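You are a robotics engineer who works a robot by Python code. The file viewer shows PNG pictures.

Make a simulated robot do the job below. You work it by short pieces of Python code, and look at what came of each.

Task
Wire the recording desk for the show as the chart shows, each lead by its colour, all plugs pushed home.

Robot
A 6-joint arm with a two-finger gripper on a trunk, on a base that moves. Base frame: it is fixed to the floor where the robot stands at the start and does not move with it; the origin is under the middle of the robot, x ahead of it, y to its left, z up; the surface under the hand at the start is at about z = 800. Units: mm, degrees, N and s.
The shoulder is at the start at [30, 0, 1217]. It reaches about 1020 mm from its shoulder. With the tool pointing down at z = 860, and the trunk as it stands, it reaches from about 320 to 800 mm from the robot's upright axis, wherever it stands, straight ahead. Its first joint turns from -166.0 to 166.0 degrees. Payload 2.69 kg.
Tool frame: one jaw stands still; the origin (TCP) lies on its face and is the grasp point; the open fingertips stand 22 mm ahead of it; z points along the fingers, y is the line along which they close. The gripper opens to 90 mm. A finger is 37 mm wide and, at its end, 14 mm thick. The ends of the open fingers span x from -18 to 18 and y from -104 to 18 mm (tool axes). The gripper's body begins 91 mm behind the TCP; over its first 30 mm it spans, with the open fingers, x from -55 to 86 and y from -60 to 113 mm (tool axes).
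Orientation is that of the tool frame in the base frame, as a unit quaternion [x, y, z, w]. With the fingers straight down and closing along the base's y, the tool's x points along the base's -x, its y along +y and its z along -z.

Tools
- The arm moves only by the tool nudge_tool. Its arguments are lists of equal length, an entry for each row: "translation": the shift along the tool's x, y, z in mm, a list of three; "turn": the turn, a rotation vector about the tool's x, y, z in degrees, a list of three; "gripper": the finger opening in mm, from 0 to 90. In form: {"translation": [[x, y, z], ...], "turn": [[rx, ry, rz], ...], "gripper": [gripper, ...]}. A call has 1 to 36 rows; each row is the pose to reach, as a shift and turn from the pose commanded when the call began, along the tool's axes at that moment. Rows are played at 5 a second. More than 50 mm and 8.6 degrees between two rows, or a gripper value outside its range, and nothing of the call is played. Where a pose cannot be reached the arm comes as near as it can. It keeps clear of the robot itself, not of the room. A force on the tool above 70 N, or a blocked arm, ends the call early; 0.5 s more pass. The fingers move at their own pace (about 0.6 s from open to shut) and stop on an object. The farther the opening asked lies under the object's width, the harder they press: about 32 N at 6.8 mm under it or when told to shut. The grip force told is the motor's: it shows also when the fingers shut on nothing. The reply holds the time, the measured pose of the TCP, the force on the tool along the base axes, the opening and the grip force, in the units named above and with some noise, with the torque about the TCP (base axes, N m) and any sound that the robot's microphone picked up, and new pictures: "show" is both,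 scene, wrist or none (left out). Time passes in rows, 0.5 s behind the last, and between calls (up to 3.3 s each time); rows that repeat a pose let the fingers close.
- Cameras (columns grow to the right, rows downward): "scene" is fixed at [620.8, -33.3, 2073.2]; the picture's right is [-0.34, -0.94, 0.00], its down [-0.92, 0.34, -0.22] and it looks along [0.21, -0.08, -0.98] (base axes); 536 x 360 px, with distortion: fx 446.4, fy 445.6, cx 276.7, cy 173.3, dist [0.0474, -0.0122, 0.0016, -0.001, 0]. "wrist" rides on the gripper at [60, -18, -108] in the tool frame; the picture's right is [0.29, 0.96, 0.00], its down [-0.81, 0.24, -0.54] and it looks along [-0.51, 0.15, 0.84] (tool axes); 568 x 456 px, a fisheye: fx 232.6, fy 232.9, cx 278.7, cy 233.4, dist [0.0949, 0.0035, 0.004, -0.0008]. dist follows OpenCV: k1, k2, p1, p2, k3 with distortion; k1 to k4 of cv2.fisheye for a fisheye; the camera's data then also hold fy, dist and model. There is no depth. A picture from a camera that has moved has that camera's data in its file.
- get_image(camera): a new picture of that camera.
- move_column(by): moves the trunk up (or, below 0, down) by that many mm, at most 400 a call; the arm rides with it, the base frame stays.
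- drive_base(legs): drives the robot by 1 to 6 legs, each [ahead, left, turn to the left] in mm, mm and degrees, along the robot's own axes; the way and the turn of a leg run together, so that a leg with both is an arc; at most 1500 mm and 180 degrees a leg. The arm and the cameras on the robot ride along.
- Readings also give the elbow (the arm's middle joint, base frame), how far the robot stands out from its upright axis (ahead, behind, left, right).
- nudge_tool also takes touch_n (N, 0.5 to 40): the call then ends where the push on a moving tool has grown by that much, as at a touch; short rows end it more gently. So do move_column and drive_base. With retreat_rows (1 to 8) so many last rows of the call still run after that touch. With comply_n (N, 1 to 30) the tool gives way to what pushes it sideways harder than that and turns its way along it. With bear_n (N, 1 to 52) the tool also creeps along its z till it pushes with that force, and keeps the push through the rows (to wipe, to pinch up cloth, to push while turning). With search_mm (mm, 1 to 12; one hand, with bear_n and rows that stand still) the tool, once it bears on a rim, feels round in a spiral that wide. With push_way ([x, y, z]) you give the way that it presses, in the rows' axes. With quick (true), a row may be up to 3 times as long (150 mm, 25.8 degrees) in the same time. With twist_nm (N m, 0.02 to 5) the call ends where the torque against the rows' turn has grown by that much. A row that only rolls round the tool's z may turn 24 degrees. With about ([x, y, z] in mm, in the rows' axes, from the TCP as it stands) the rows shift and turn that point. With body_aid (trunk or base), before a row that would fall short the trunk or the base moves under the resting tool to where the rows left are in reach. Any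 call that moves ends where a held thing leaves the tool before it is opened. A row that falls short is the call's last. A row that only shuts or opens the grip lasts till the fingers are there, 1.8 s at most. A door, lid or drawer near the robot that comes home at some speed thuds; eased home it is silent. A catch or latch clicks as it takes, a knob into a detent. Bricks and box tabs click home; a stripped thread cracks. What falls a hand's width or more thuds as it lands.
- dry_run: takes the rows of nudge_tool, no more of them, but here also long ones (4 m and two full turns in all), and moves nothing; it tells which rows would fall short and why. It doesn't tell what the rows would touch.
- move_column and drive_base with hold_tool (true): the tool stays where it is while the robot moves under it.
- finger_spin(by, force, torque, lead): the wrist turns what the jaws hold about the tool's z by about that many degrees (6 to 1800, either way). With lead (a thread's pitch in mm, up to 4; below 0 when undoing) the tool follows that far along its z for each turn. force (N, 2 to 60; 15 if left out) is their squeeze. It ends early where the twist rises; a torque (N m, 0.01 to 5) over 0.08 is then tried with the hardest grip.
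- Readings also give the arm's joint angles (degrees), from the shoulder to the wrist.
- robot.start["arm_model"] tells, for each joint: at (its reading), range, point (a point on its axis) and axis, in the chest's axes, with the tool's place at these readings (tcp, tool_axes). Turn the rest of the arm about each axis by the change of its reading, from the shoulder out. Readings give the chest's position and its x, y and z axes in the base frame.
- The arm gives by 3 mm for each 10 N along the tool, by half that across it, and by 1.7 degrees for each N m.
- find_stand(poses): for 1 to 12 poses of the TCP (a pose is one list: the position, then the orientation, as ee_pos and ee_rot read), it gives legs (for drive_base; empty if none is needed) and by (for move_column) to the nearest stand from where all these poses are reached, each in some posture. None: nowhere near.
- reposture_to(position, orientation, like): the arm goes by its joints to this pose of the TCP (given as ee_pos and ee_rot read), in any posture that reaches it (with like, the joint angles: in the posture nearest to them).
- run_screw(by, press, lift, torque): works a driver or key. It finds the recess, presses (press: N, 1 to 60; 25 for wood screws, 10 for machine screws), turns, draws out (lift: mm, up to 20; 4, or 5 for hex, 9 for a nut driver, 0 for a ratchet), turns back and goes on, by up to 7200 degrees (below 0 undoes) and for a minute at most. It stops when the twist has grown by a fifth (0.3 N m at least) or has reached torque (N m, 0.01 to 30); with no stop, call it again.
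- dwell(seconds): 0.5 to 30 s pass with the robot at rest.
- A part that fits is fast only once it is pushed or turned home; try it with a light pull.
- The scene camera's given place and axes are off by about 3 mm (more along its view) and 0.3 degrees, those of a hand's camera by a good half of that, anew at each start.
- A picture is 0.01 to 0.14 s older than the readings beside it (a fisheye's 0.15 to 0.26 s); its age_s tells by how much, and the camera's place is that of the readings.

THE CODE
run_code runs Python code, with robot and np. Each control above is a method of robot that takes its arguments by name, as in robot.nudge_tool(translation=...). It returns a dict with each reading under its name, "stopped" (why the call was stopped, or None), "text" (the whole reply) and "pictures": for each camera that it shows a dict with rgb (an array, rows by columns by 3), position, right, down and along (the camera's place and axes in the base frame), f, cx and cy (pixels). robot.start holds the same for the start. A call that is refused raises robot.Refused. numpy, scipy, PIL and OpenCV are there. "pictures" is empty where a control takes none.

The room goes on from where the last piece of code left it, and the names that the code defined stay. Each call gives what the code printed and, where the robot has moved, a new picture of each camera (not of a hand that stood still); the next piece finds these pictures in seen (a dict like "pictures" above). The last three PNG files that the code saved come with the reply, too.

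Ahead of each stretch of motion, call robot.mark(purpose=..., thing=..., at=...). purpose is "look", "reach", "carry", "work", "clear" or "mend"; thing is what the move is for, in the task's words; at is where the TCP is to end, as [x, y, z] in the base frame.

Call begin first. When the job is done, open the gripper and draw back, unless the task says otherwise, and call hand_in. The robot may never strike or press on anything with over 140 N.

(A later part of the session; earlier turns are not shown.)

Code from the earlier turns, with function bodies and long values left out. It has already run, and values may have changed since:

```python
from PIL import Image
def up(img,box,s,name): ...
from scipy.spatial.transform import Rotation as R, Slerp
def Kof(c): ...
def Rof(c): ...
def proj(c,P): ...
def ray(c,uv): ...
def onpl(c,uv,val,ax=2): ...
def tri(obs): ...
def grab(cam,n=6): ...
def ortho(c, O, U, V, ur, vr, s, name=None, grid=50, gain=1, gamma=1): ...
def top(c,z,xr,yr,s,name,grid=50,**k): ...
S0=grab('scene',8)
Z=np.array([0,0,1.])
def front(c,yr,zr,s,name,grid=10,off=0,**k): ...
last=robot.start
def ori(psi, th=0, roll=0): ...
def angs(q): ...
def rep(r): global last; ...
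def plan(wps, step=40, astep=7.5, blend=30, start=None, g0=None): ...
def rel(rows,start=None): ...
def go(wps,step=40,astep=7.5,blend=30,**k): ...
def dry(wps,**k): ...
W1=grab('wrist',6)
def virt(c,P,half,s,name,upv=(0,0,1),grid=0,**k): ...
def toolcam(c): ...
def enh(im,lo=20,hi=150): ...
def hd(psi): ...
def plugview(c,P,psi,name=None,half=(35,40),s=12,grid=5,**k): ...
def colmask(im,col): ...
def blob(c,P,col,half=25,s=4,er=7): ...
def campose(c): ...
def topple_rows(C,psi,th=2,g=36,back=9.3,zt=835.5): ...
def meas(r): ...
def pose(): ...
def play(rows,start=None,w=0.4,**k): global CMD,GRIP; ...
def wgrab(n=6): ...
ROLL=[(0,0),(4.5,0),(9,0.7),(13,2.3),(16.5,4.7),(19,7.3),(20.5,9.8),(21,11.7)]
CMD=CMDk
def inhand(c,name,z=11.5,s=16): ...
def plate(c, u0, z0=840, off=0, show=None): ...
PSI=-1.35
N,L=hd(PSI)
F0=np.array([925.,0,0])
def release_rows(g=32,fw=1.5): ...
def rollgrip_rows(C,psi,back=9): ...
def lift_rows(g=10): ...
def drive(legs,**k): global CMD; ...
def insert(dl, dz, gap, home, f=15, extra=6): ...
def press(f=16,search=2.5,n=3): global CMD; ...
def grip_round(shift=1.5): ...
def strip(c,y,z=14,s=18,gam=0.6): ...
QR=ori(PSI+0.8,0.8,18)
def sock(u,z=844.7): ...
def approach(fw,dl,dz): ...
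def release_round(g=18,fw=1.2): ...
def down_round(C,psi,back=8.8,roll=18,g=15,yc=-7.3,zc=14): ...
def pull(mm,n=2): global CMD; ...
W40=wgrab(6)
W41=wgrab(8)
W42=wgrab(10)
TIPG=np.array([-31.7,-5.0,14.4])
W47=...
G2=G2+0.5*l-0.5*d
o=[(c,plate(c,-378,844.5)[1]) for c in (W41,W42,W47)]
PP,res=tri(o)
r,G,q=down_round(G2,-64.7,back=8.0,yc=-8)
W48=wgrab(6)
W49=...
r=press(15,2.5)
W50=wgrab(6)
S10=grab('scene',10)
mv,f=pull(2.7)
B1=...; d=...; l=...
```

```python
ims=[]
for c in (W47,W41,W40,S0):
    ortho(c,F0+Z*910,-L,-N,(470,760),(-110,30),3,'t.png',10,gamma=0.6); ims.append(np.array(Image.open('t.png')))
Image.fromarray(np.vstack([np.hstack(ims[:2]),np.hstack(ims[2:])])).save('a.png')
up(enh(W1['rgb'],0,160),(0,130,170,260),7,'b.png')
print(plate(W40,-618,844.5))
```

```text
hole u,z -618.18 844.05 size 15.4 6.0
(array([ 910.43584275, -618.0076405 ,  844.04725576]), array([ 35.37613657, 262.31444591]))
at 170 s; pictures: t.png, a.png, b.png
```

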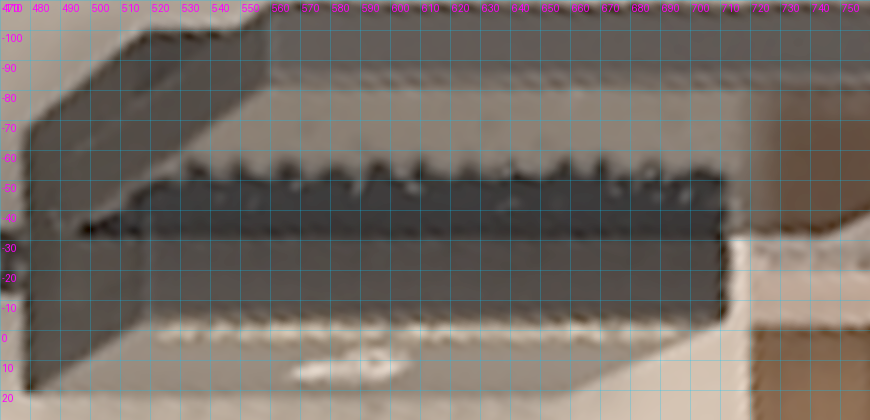

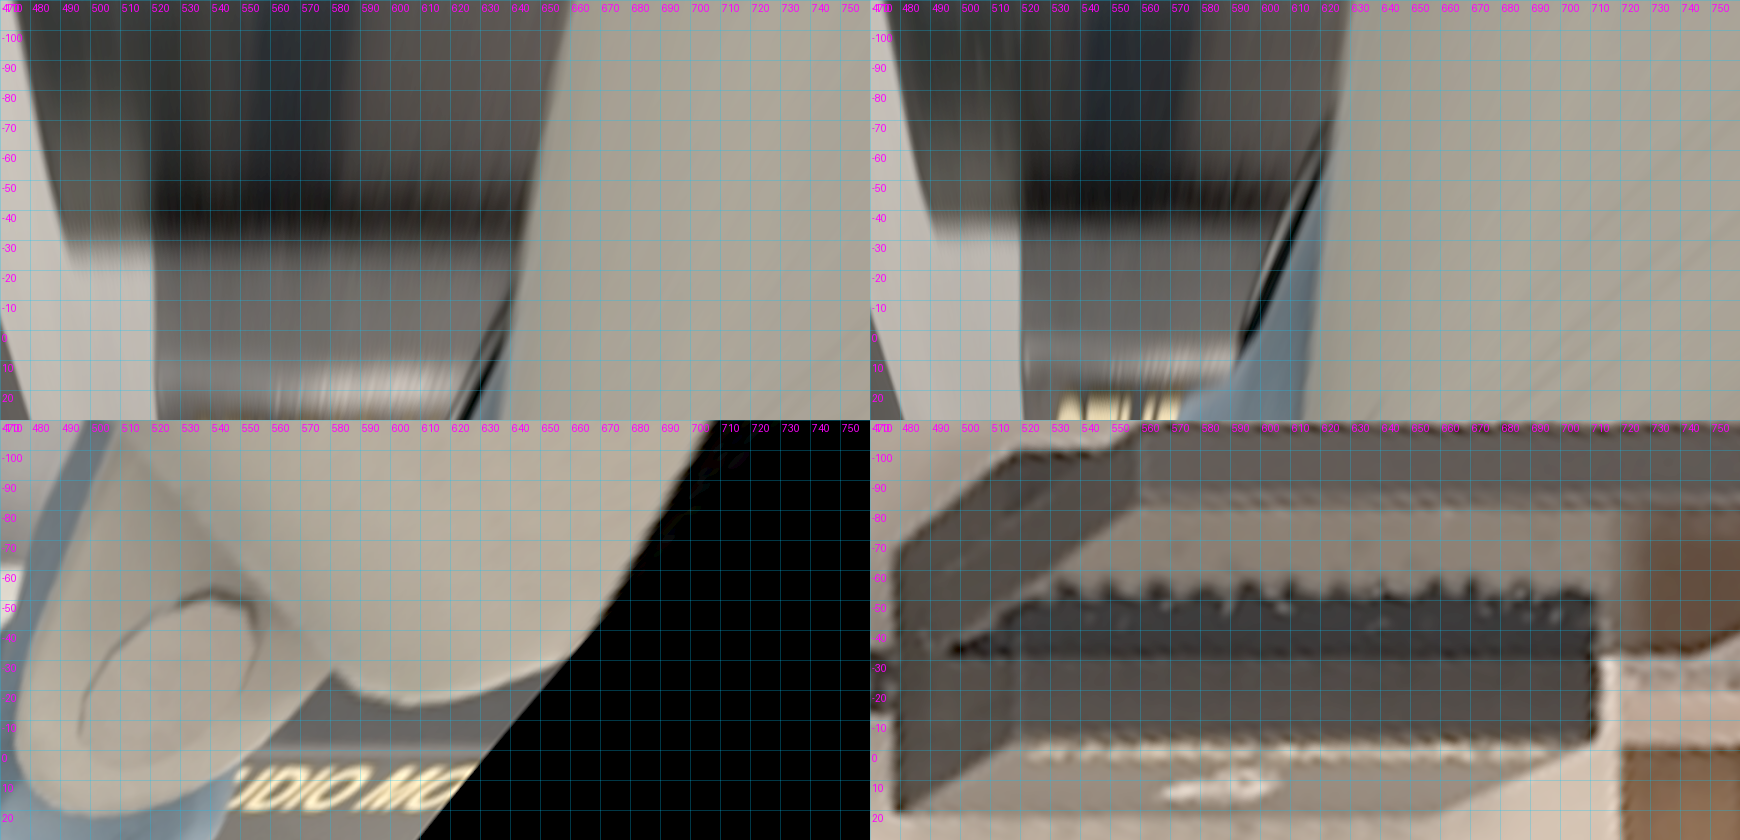

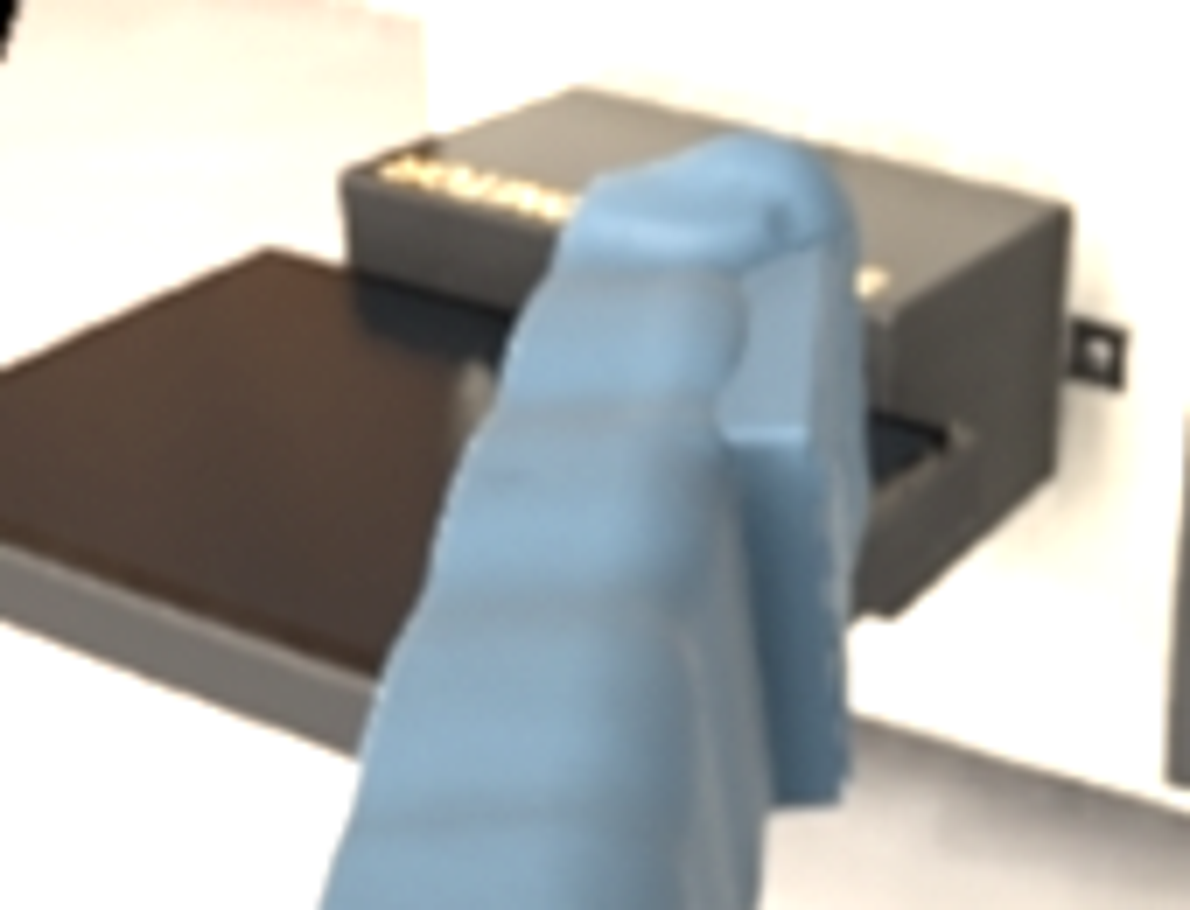

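```python
d,l=hd(89); B1=B1+2.4*l-0.9*d
rows=rollgrip_rows(B1,90.7,back=15.8)
n=len(rows); rows=[(p+Z*0.3*np.clip((i-8)/5,0,1),ori(90.7,1.5*np.clip((i-8)/5,0,1)),g) for i,(p,q,g) in enumerate(rows)]
robot.mark(purpose='reach',thing='blue lead, first plug: roll it flat and grip it',at=np.round(rows[-1][0]+Z*5).tolist())
r=play(rows)
W53=wgrab(8); inhand(W53,'a.png',s=14)
```

```text
t 173.4 pos [724.2, 4.2, 821.6] psi/th/roll [90.73  1.05 -0.25] F [-2.1, 0.8, 12.1] T [-0.18, 0.09, -0.01] open 16.2 gf 0.0 stop None
   | joints allow a turn about the tool's z of: [230.0, -110.0]
   aim [725.1   4.9 817.6] meas [724.    5.  821.9] [90.71  1.06 -0.16]
at 173 s; pictures: scene, wrist, a.png
```

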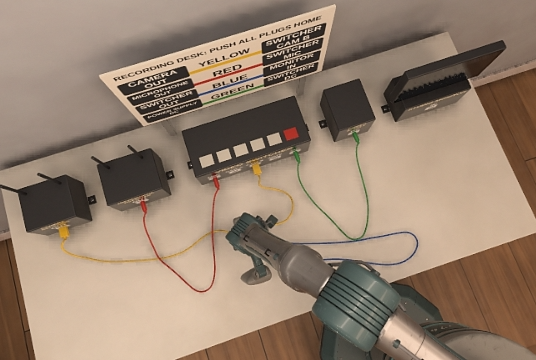

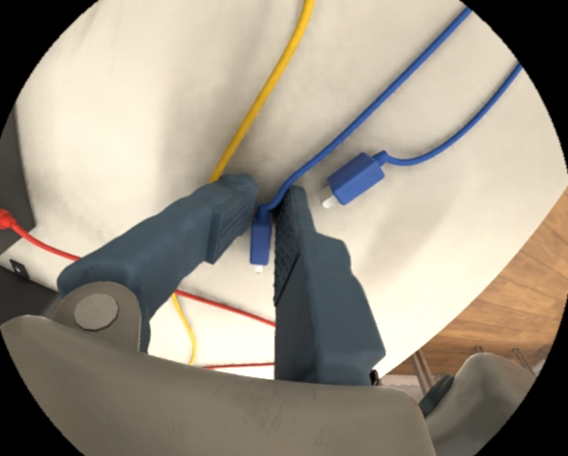

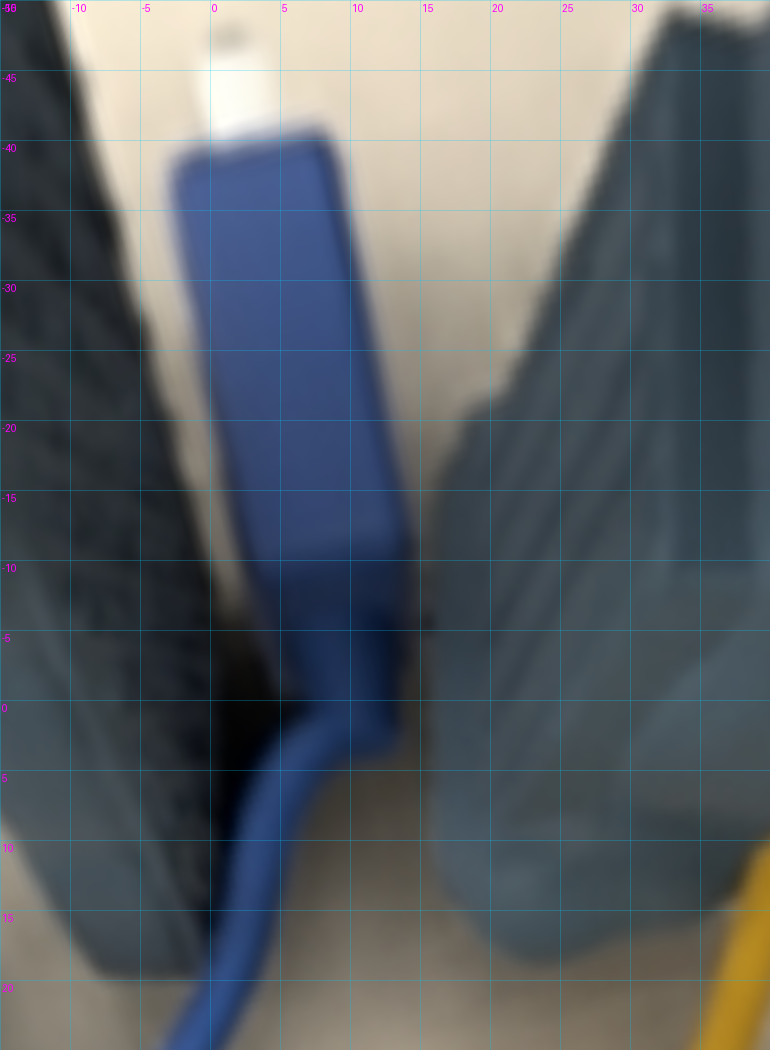

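```python
p0,q0=CMD; d,l=hd(90.7)
robot.mark(purpose='mend',thing='blue lead, first plug: roll it flat again',at=[718,10,823])
r=play([(p0+Z*7+l*1,q0,24),(p0+Z*18+l*3,ori(92,0.5),24),(p0+Z*27+l*7+d*3,ori(96,0),24),(p0+Z*30+l*11+d*5,ori(98,0),24)])
W54=wgrab(8); plugview(W54,B1+Z*820.5,98,'a.png',half=(55,40),s=12)
```

```text
t 174.8 pos [714.7, 9.7, 846.8] psi/th/roll [98.19 -0.3   0.35] F [0.0, -0.5, 0.9] T [0.0, 0.0, 0.01] open 23.8 gf 0.1 stop None
   | joints allow a turn about the tool's z of: [230.0, -110.0]
   aim [714.    9.7 847.6] meas [715.    9.7 846.7] [98.21 -0.27  0.34]
at 175 s; pictures: scene, wrist, a.png
```

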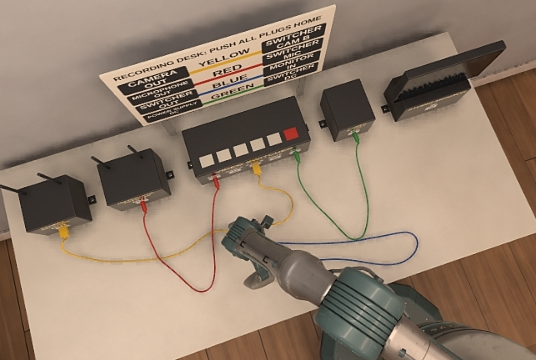

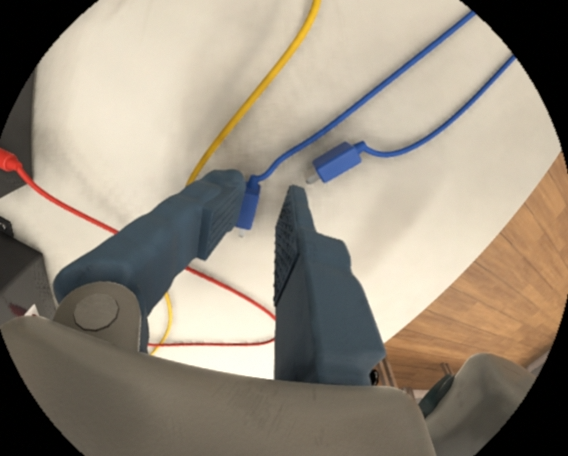

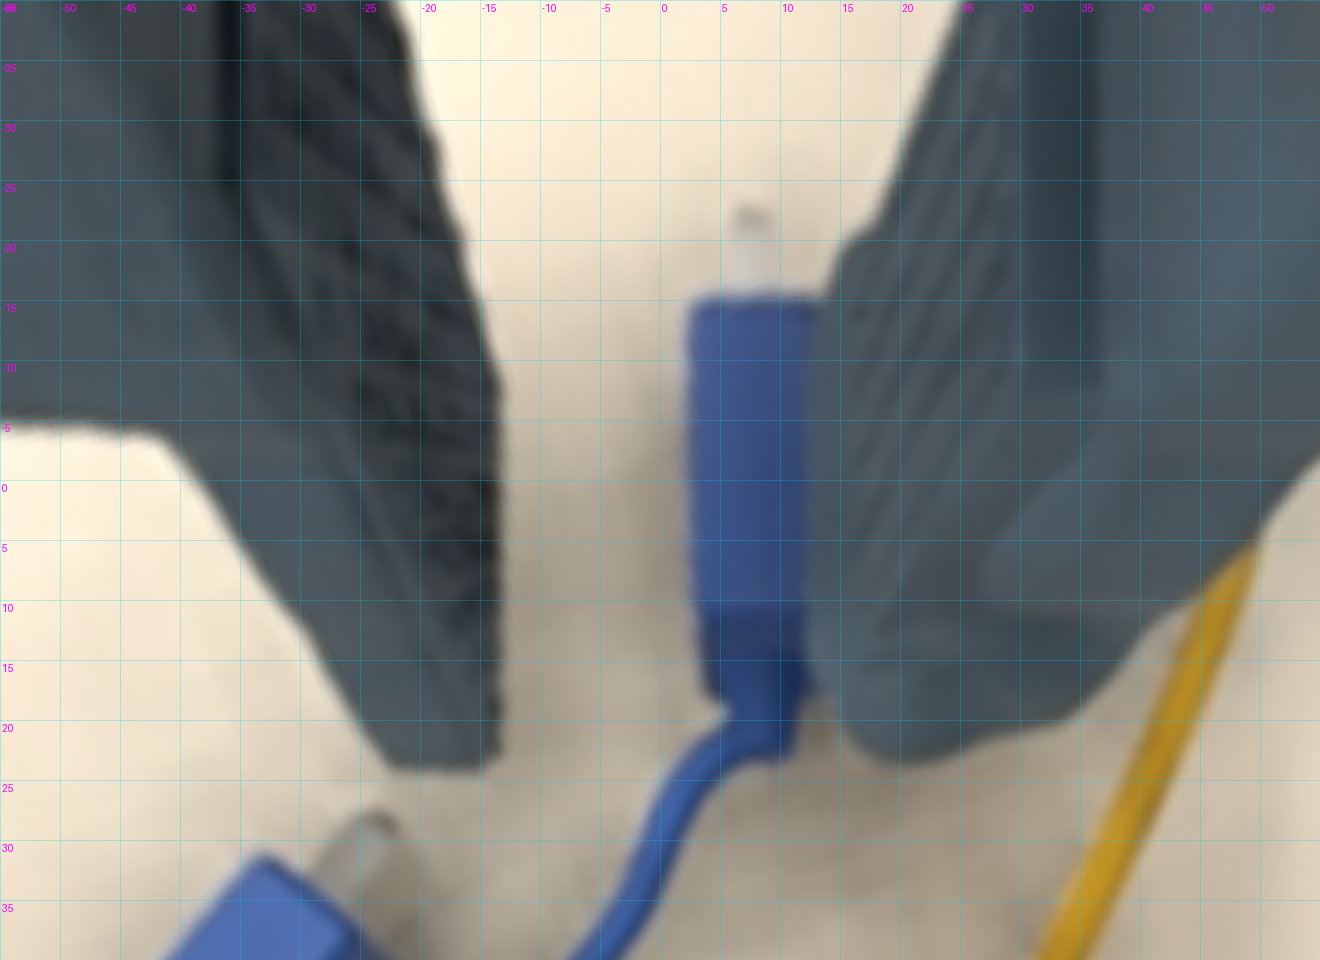

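```python
def rollgrip_rows(C,psi,back=9,pitch=0,off=22.8):
    d,l=hd(psi); q=ori(psi,0); B=np.array([C[0],C[1],0])-d*back+l*off
    p0,q0=CMD
    rows=[((p0+B+Z*843)/2,R.concatenate([q0,q]).mean(),16.5),(B+Z*843,q,16.5),(B+Z*839.5,q,16.5),(B+Z*836.5,q,16.5),(B+Z*834.8,q,16.5)]
    rows+=[(B-l*a+Z*(834.6-b),q,16.5) for a,b in ROLL]
    for (a,b),k in zip([(21.9,13.7),(22.6,15.7),(23,17.2),(23,17.4)],(0.3,0.65,1,1)):
        rows.append((B-l*a+Z*(834.6-b)-d*0.28*pitch*k,ori(psi,pitch*k),16.5))
    return rows
d,l=hd(98); B1=B1-8.0*l+2.1*d
r=play(rollgrip_rows(B1,99,back=10.3,pitch=2.2))
W55=wgrab(8); inhand(W55,'a.png',s=14)
```

```text
t 178.4 pos [730.8, 12.2, 830.6] psi/th/roll [99.25  2.13  0.15] F [-9.3, -1.7, 29.9] T [-0.05, 0.09, 0.0] open 16.7 gf 0.0 stop None
   | joints allow a turn about the tool's z of: [240.0, -100.0]
   aim [733.6  13.1 817.2] meas [730.4  12.9 830.4] [99.21  2.1   0.1 ]
at 178 s; pictures: scene, wrist, a.png
```

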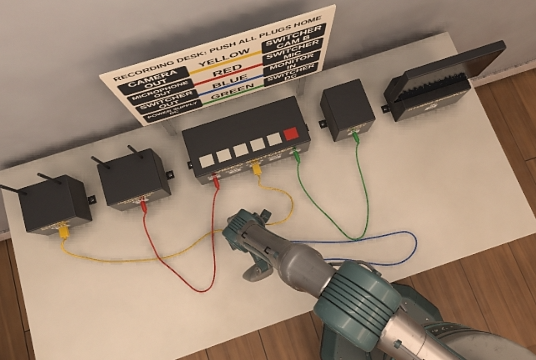

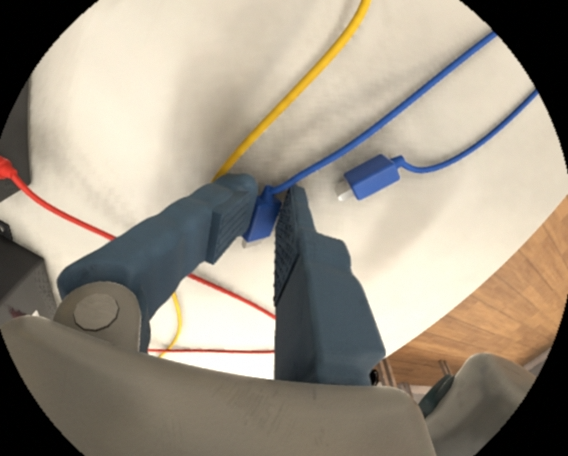

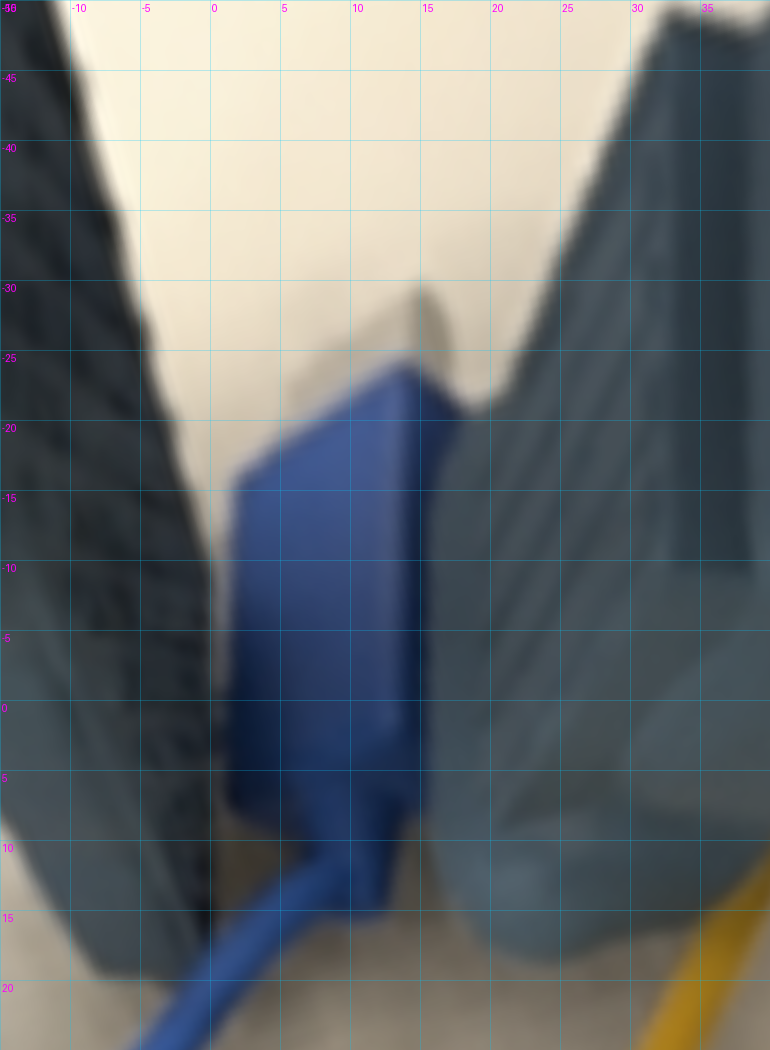

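```python
d,l=hd(99); q=ori(99,0); P=meas(last)[0]
robot.mark(purpose='mend',thing='blue lead, first plug: roll it flat again',at=[735,13,823])
r=play([(P-Z*5,ori(99,1),16.5),(P+Z*3+l*2,q,16.5),(P+Z*10+l*5,q,24),(P+Z*15+l*8,q,24)])
W56=wgrab(8); plugview(W56,B1+Z*820.5,99,'a.png',half=(55,40),s=12)
```

```text
t 179.6 pos [722.5, 11.9, 845.5] psi/th/roll [99.24  0.24 -0.1 ] F [-0.4, 0.5, -0.2] T [-0.02, -0.01, 0.01] open 23.5 gf 0.1 stop None
   | joints allow a turn about the tool's z of: [230.0, -110.0]
   aim [722.5  11.6 845.4] meas [721.5  11.9 845.4] [ 9.928e+01  2.300e-01 -9.000e-02]
at 180 s; pictures: scene, wrist, a.png
```

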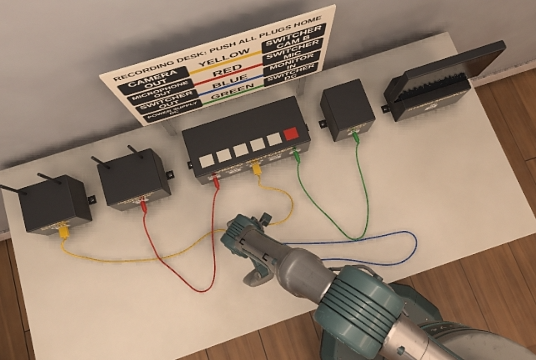

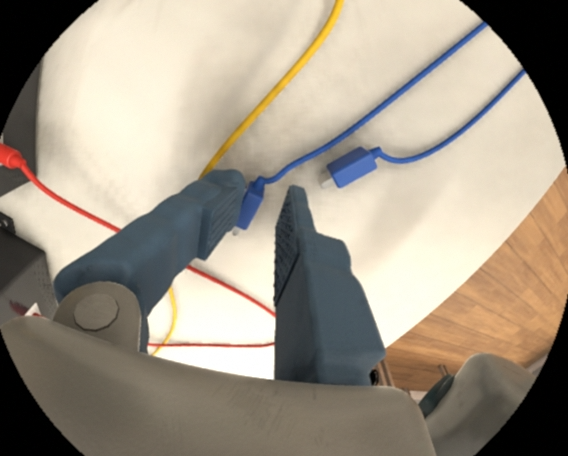

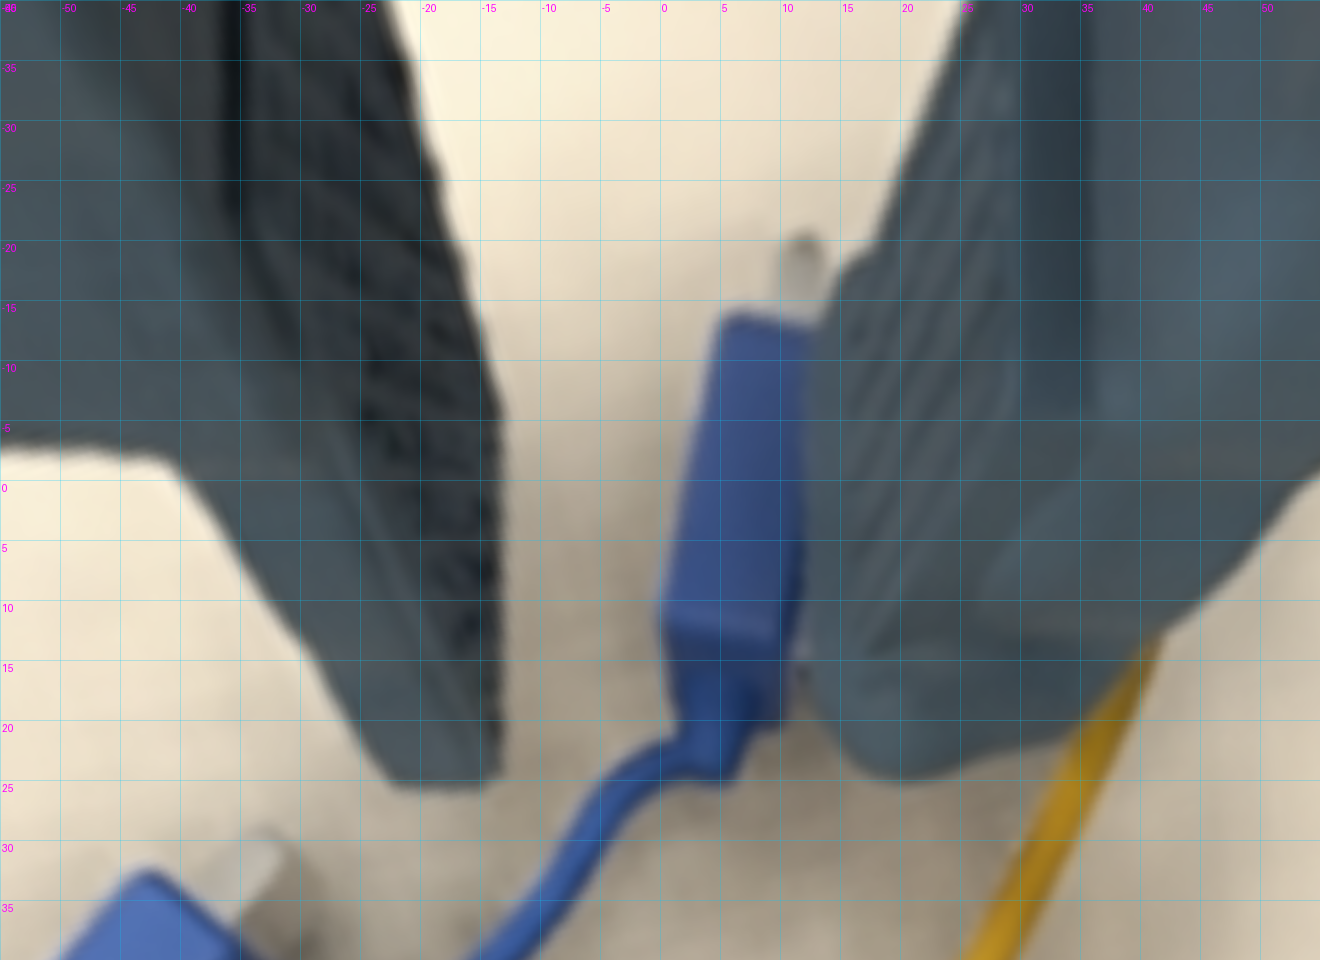

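```python
d,l=hd(99); B1=B1-7.8*l+0.1*d
def set_tip(C,psi,back=9.5,off=24.7,w=18):
    d,l=hd(psi); q=ori(psi,0); B=np.array([C[0],C[1],0])-d*back+l*off
    p0,q0=CMD
    return play([((p0+B+Z*843)/2,R.concatenate([q0,q]).mean(),w),(B+Z*843,q,w),(B+Z*839.5,q,w),(B+Z*836.8,q,w),(B+Z*835,q,w)])
r=set_tip(B1,88.3)
W57=wgrab(8); inhand(W57,'a.png',z=16.3,s=14)
```

```text
t 180.8 pos [714.4, 15.8, 836.7] psi/th/roll [ 8.838e+01  8.000e-02 -8.000e-02] F [-0.8, -0.8, 2.0] T [0.0, -0.06, -0.03] open 17.1 gf 0.0 stop None
   | joints allow a turn about the tool's z of: [220.0, -120.0]
   aim [714.4  16.4 835. ] meas [714.   15.9 836.7] [ 8.832e+01  9.000e-02 -1.000e-02]
at 181 s; pictures: scene, wrist, a.png
```

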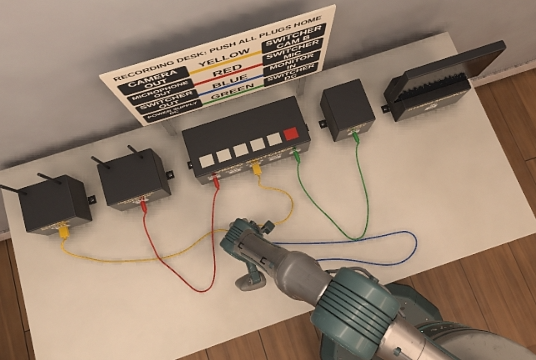

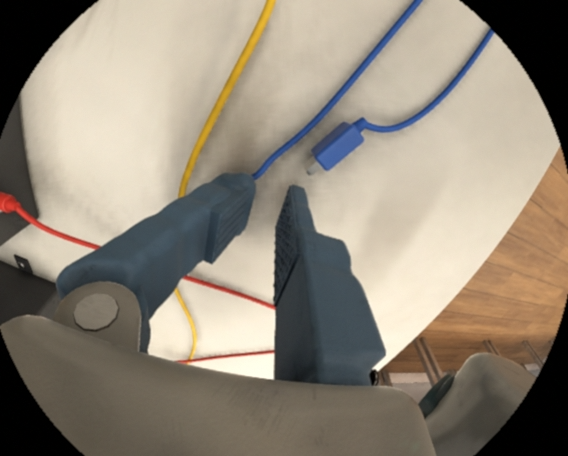

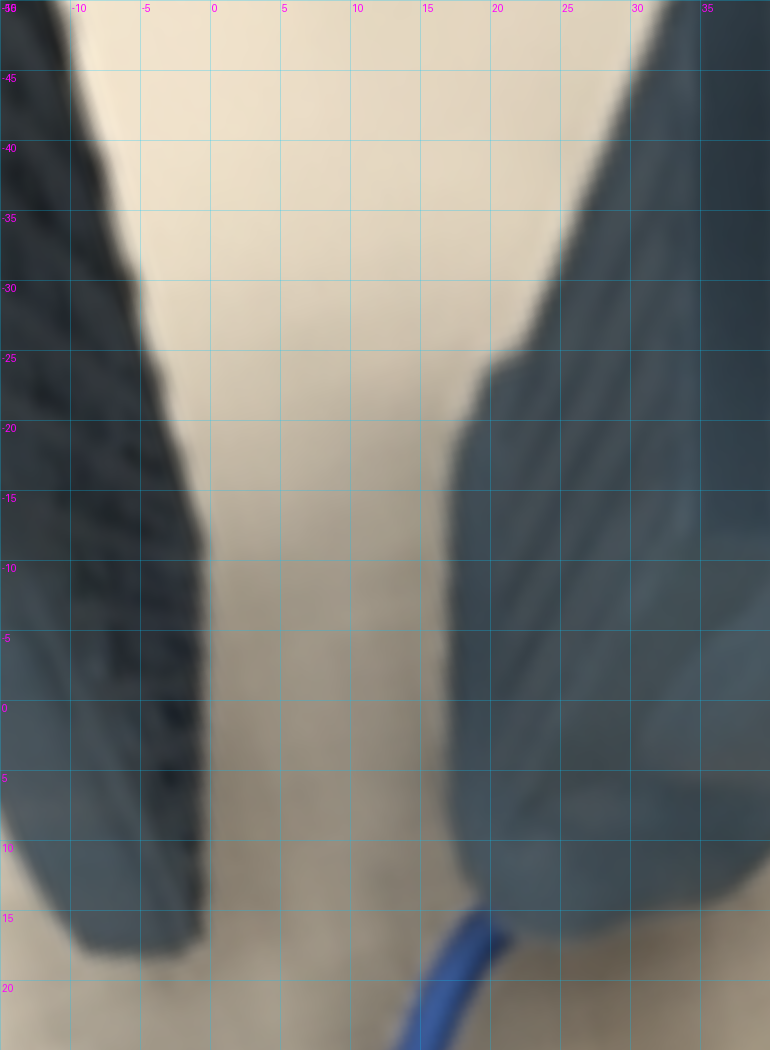

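```python
d,l=hd(88.3); q=ori(88.3,0); Bc=CMD[0].copy(); print(Bc)
ROLL2=[(0.5,0.5),(4.5,0.3),(9,0.6),(13,1.8),(16,3.8),(18,6.2),(19,8.6),(19.5,10.5)]
r=play([(Bc-l*a-Z*b,q,18) for a,b in ROLL2])
W58=wgrab(8); inhand(W58,'a.png',s=14)
```

```text
[714.26549529  16.17761667 835.68411864]
t 182.7 pos [735.0, 15.3, 827.8] psi/th/roll [88.22  0.17 -0.32] F [1.8, -0.5, 6.9] T [0.03, -0.1, -0.03] open 19.1 gf 5.8 stop None
   | joints allow a turn about the tool's z of: [220.0, -120.0]
   aim [733.8  15.6 825.2] meas [734.9  16.5 828.1] [88.22  0.17 -0.29]
at 183 s; pictures: scene, wrist, a.png
```

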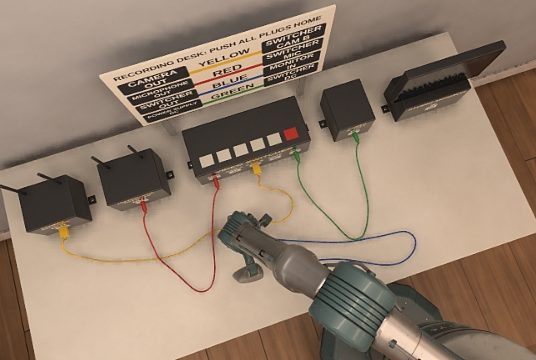

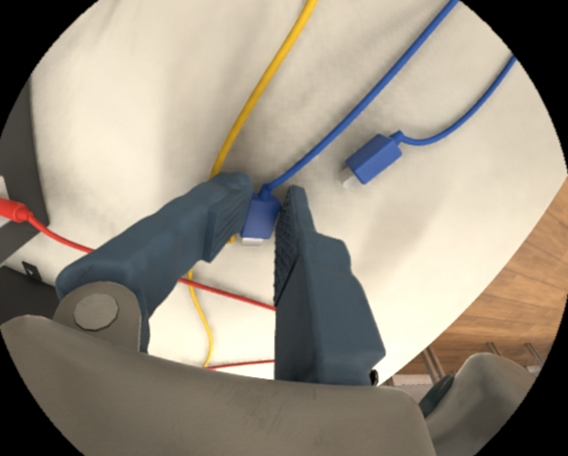

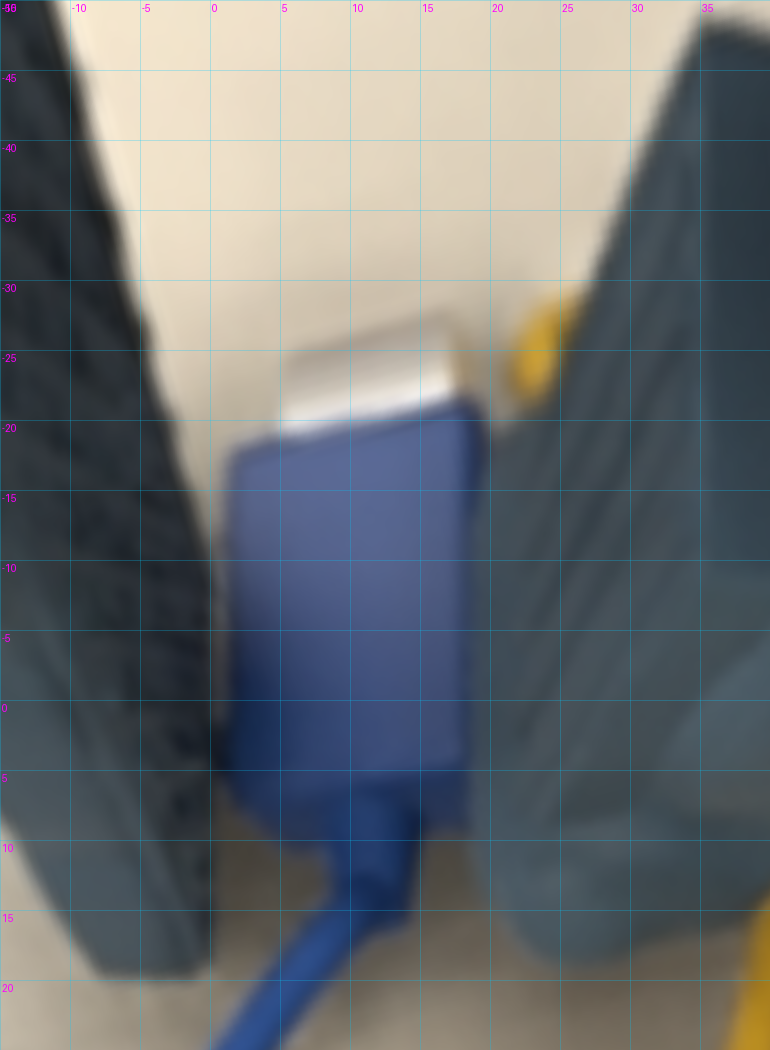

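```python
P=CMD[0].copy()
rows=[(np.r_[(P-l*a-d*0.28*t)[:2],z],ori(88.3,t),18) for a,z,t in [(1,823,0.8),(1.7,821,1.8),(2.2,819,2.8),(2.4,817.6,3.3),(2.4,817.3,3.3)]]
r=play(rows)
W59=wgrab(8); inhand(W59,'a.png',s=14)
```

```text
t 183.8 pos [736.5, 14.9, 822.5] psi/th/roll [ 8.838e+01  3.000e+00 -4.000e-02] F [0.4, 1.1, 13.6] T [-0.18, 0.08, -0.01] open 20.0 gf 7.5 stop None
   | joints allow a turn about the tool's z of: [230.0, -110.0]
   aim [736.1  14.6 817.3] meas [735.7  14.7 823. ] [8.837e+01 3.070e+00 8.000e-02]
at 184 s; pictures: scene, wrist, a.png
```

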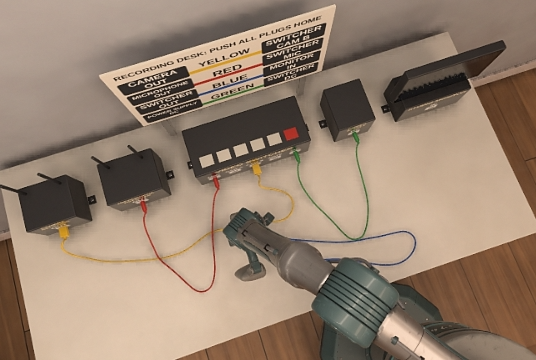

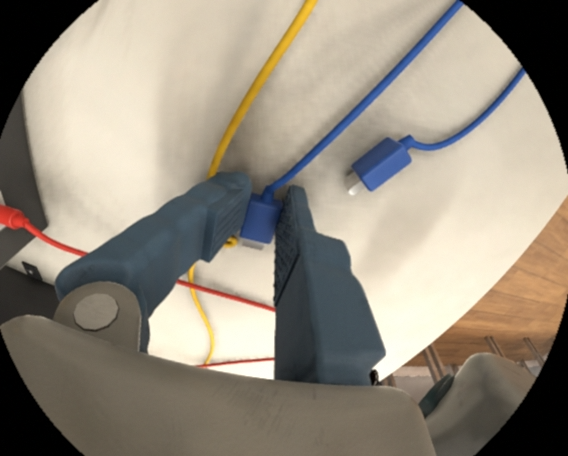

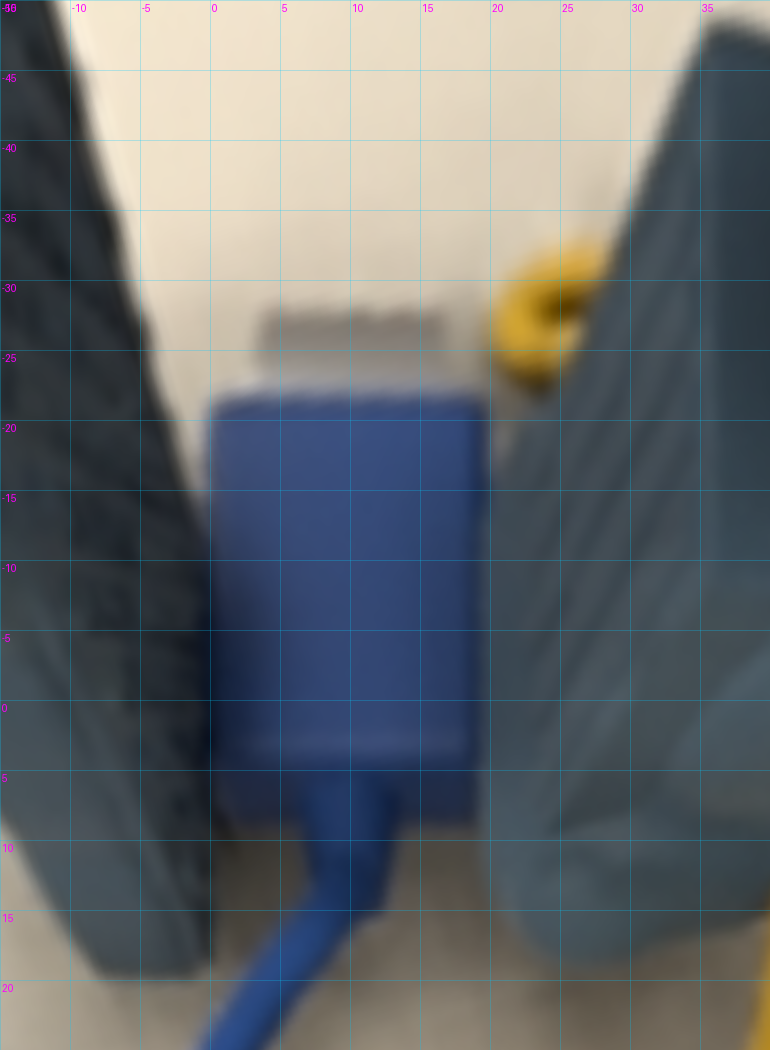

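```python
TIPB=np.array([-31.5,-9.7,18.9]); QB=ori(PSI,3.7)
T=sock(-618.2,844.8)-N*10-QB.apply(TIPB)
robot.mark(purpose='carry',thing='blue plug to monitor IN',at=np.round(T).tolist())
rows=lift_rows()
rows+=plan([([742,5,890],ori(80,3),10),([790,-230,960],ori(35,3),10),([835,-560,915],QB,10),(T-N*22+Z*10,QB,10),(T,QB,10)],step=40,blend=22,start=rows[-1][:2],g0=10)
print(len(rows),robot.dry_run(**rel(rows+[(T+N*25,QB,10)]))['text'])
r=play(rows)
W60=wgrab(10)
front(W60,(-760,-480),(800,915),5,'a.png',grid=10)
inhand(W60,'b.png',z=18.9,s=14)
P,uv=plate(W60,-618,844.5); print(P,CMD[0]+CMD[1].apply(TIPB))
S11=grab('scene',10); up(S11['rgb'],(370,30,536,170),8,'c.png')
```

```text
24 every row is in reach
t 189.8 pos [866.7, -607.1, 863.4] psi/th/roll [-1.61  4.02 -0.17] F [-0.8, 0.0, -0.3] T [-0.03, 0.02, -0.02] open 19.1 gf 30.5 stop None
   | joints allow a turn about the tool's z of: [190.0, -150.0]
   aim [ 868.  -607.3  861.6] meas [ 867.6 -606.9  863.7] [-1.57  4.06 -0.11]
hole u,z -617.57 843.04 size 15.6 6.3
[ 910.45017768 -617.39936016  843.03581194] [ 900.15744298 -617.59602053  846.50891555]
at 190 s; pictures: scene, wrist, a.png, b.png, c.png
```

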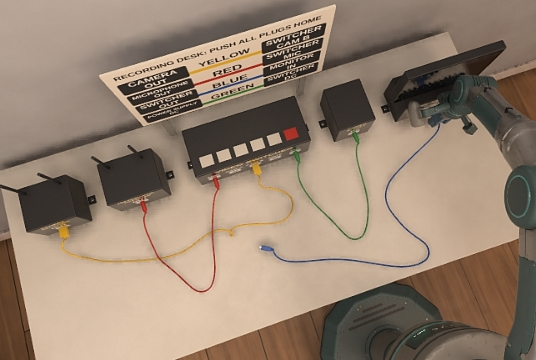

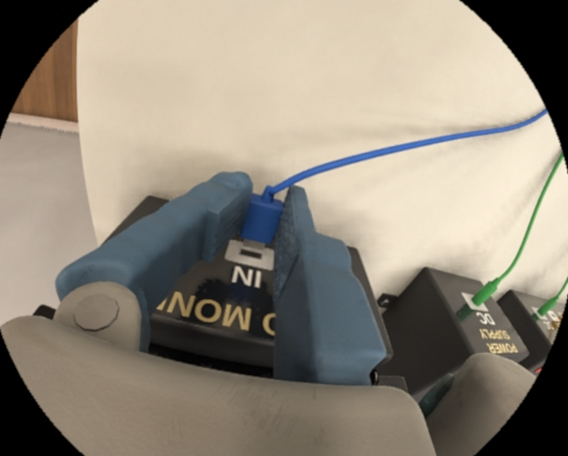

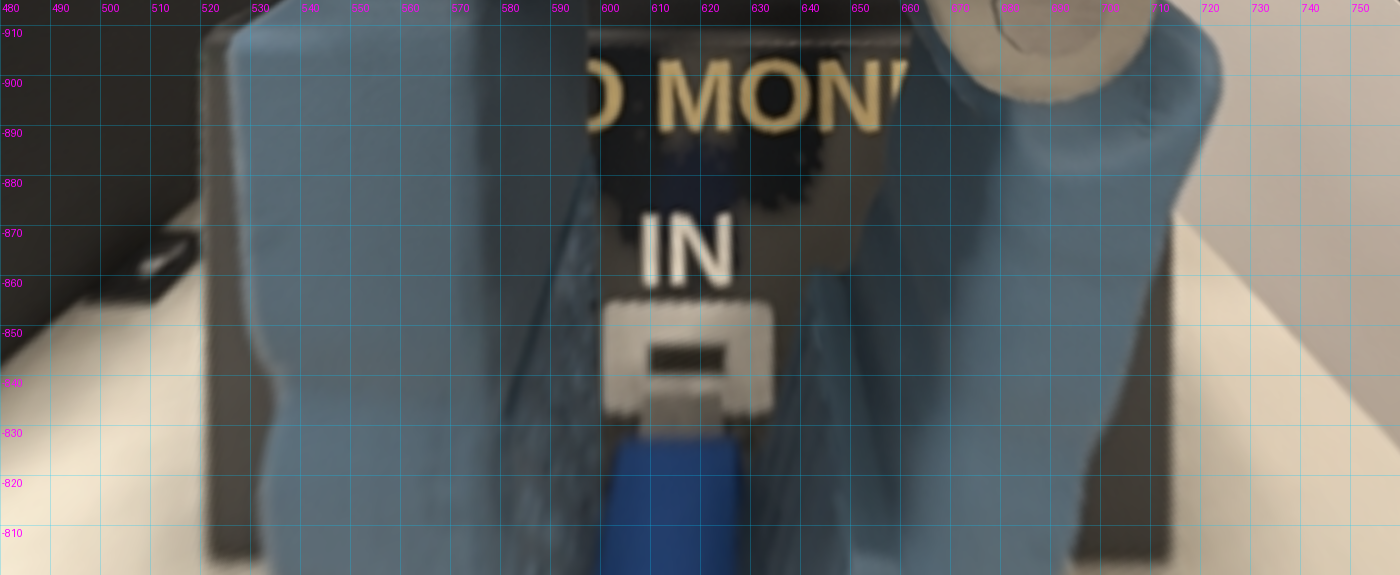

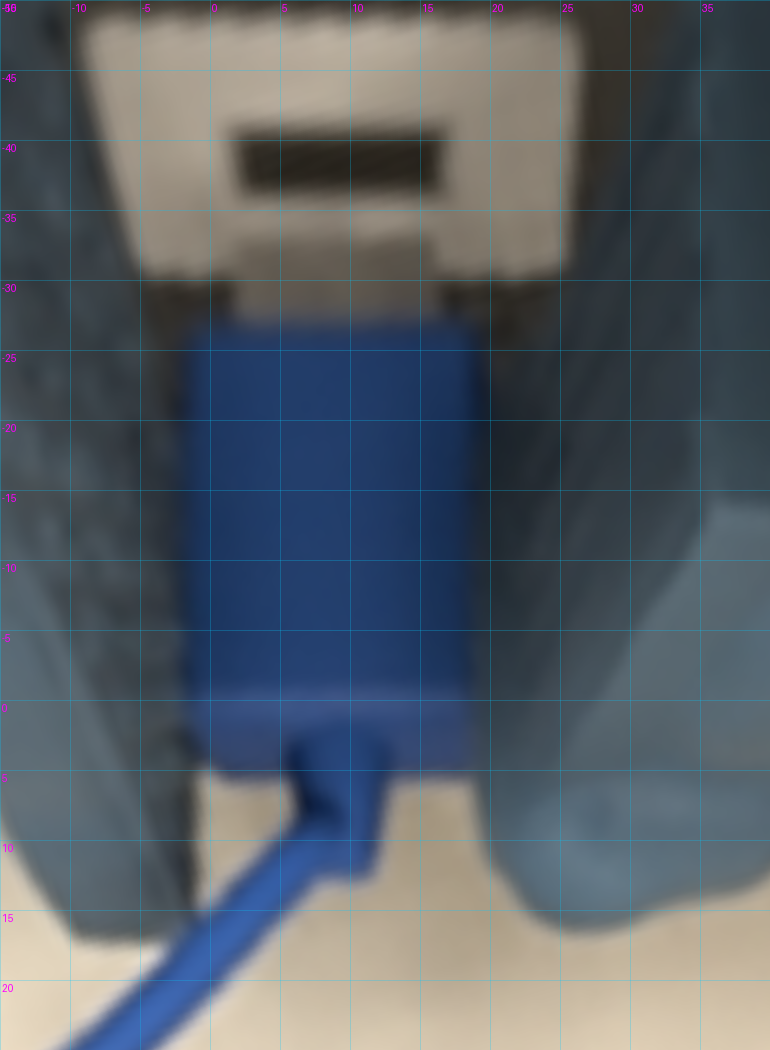

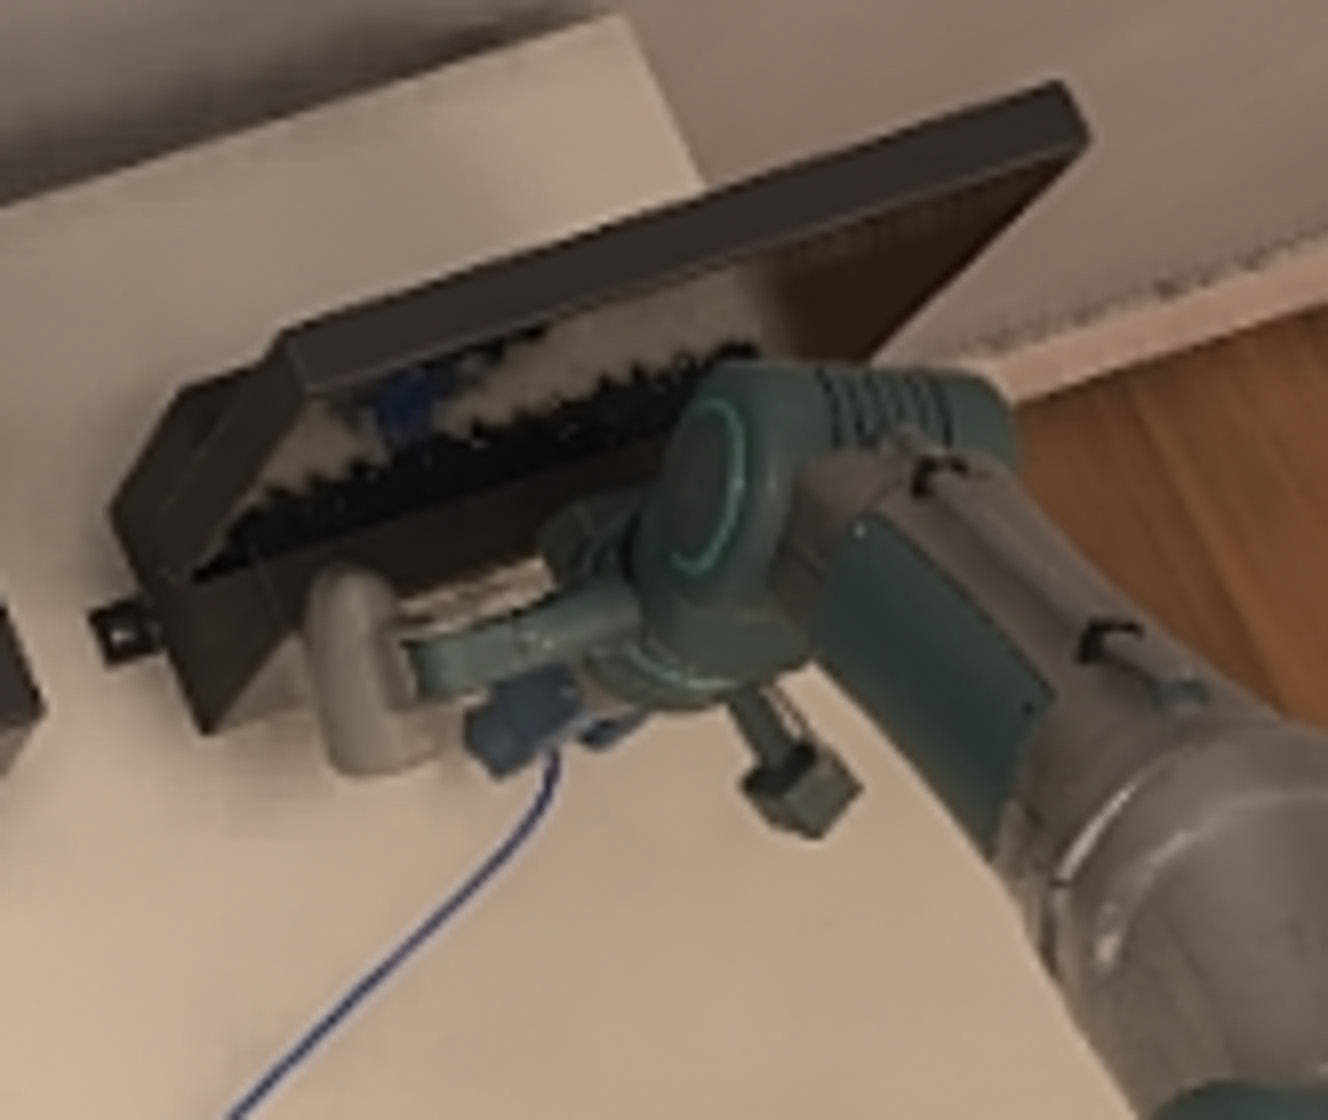

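```python
for z in (960,975,990): print(z,(onpl(S11,(413.1-0.5,100.4-0.5),z)-F0)@N,(onpl(S11,(413.1-0.5,100.4-0.5),z)-CMD[0])@L)
print('screen foot',(onpl(S11,(370+400/8-0.5,30+513/8-0.5),910)-F0)@N,'tcp',(CMD[0]-F0)@N)
ims=[]
for c in (W60,W40,W49):
    front(c,(-650,-340),(820,880),5.5,'t.png',grid=10); ims.append(np.array(Image.open('t.png')))
Image.fromarray(np.vstack(ims)).save('t.png')
```

```text
960 7.743991520838053 82.47594175867529
975 3.552359092376925 89.01462173072728
990 -0.6392733360842024 95.55330170277927
screen foot 32.69463845914988 tcp -42.98995508301126
at 190 s; pictures: t.png
```

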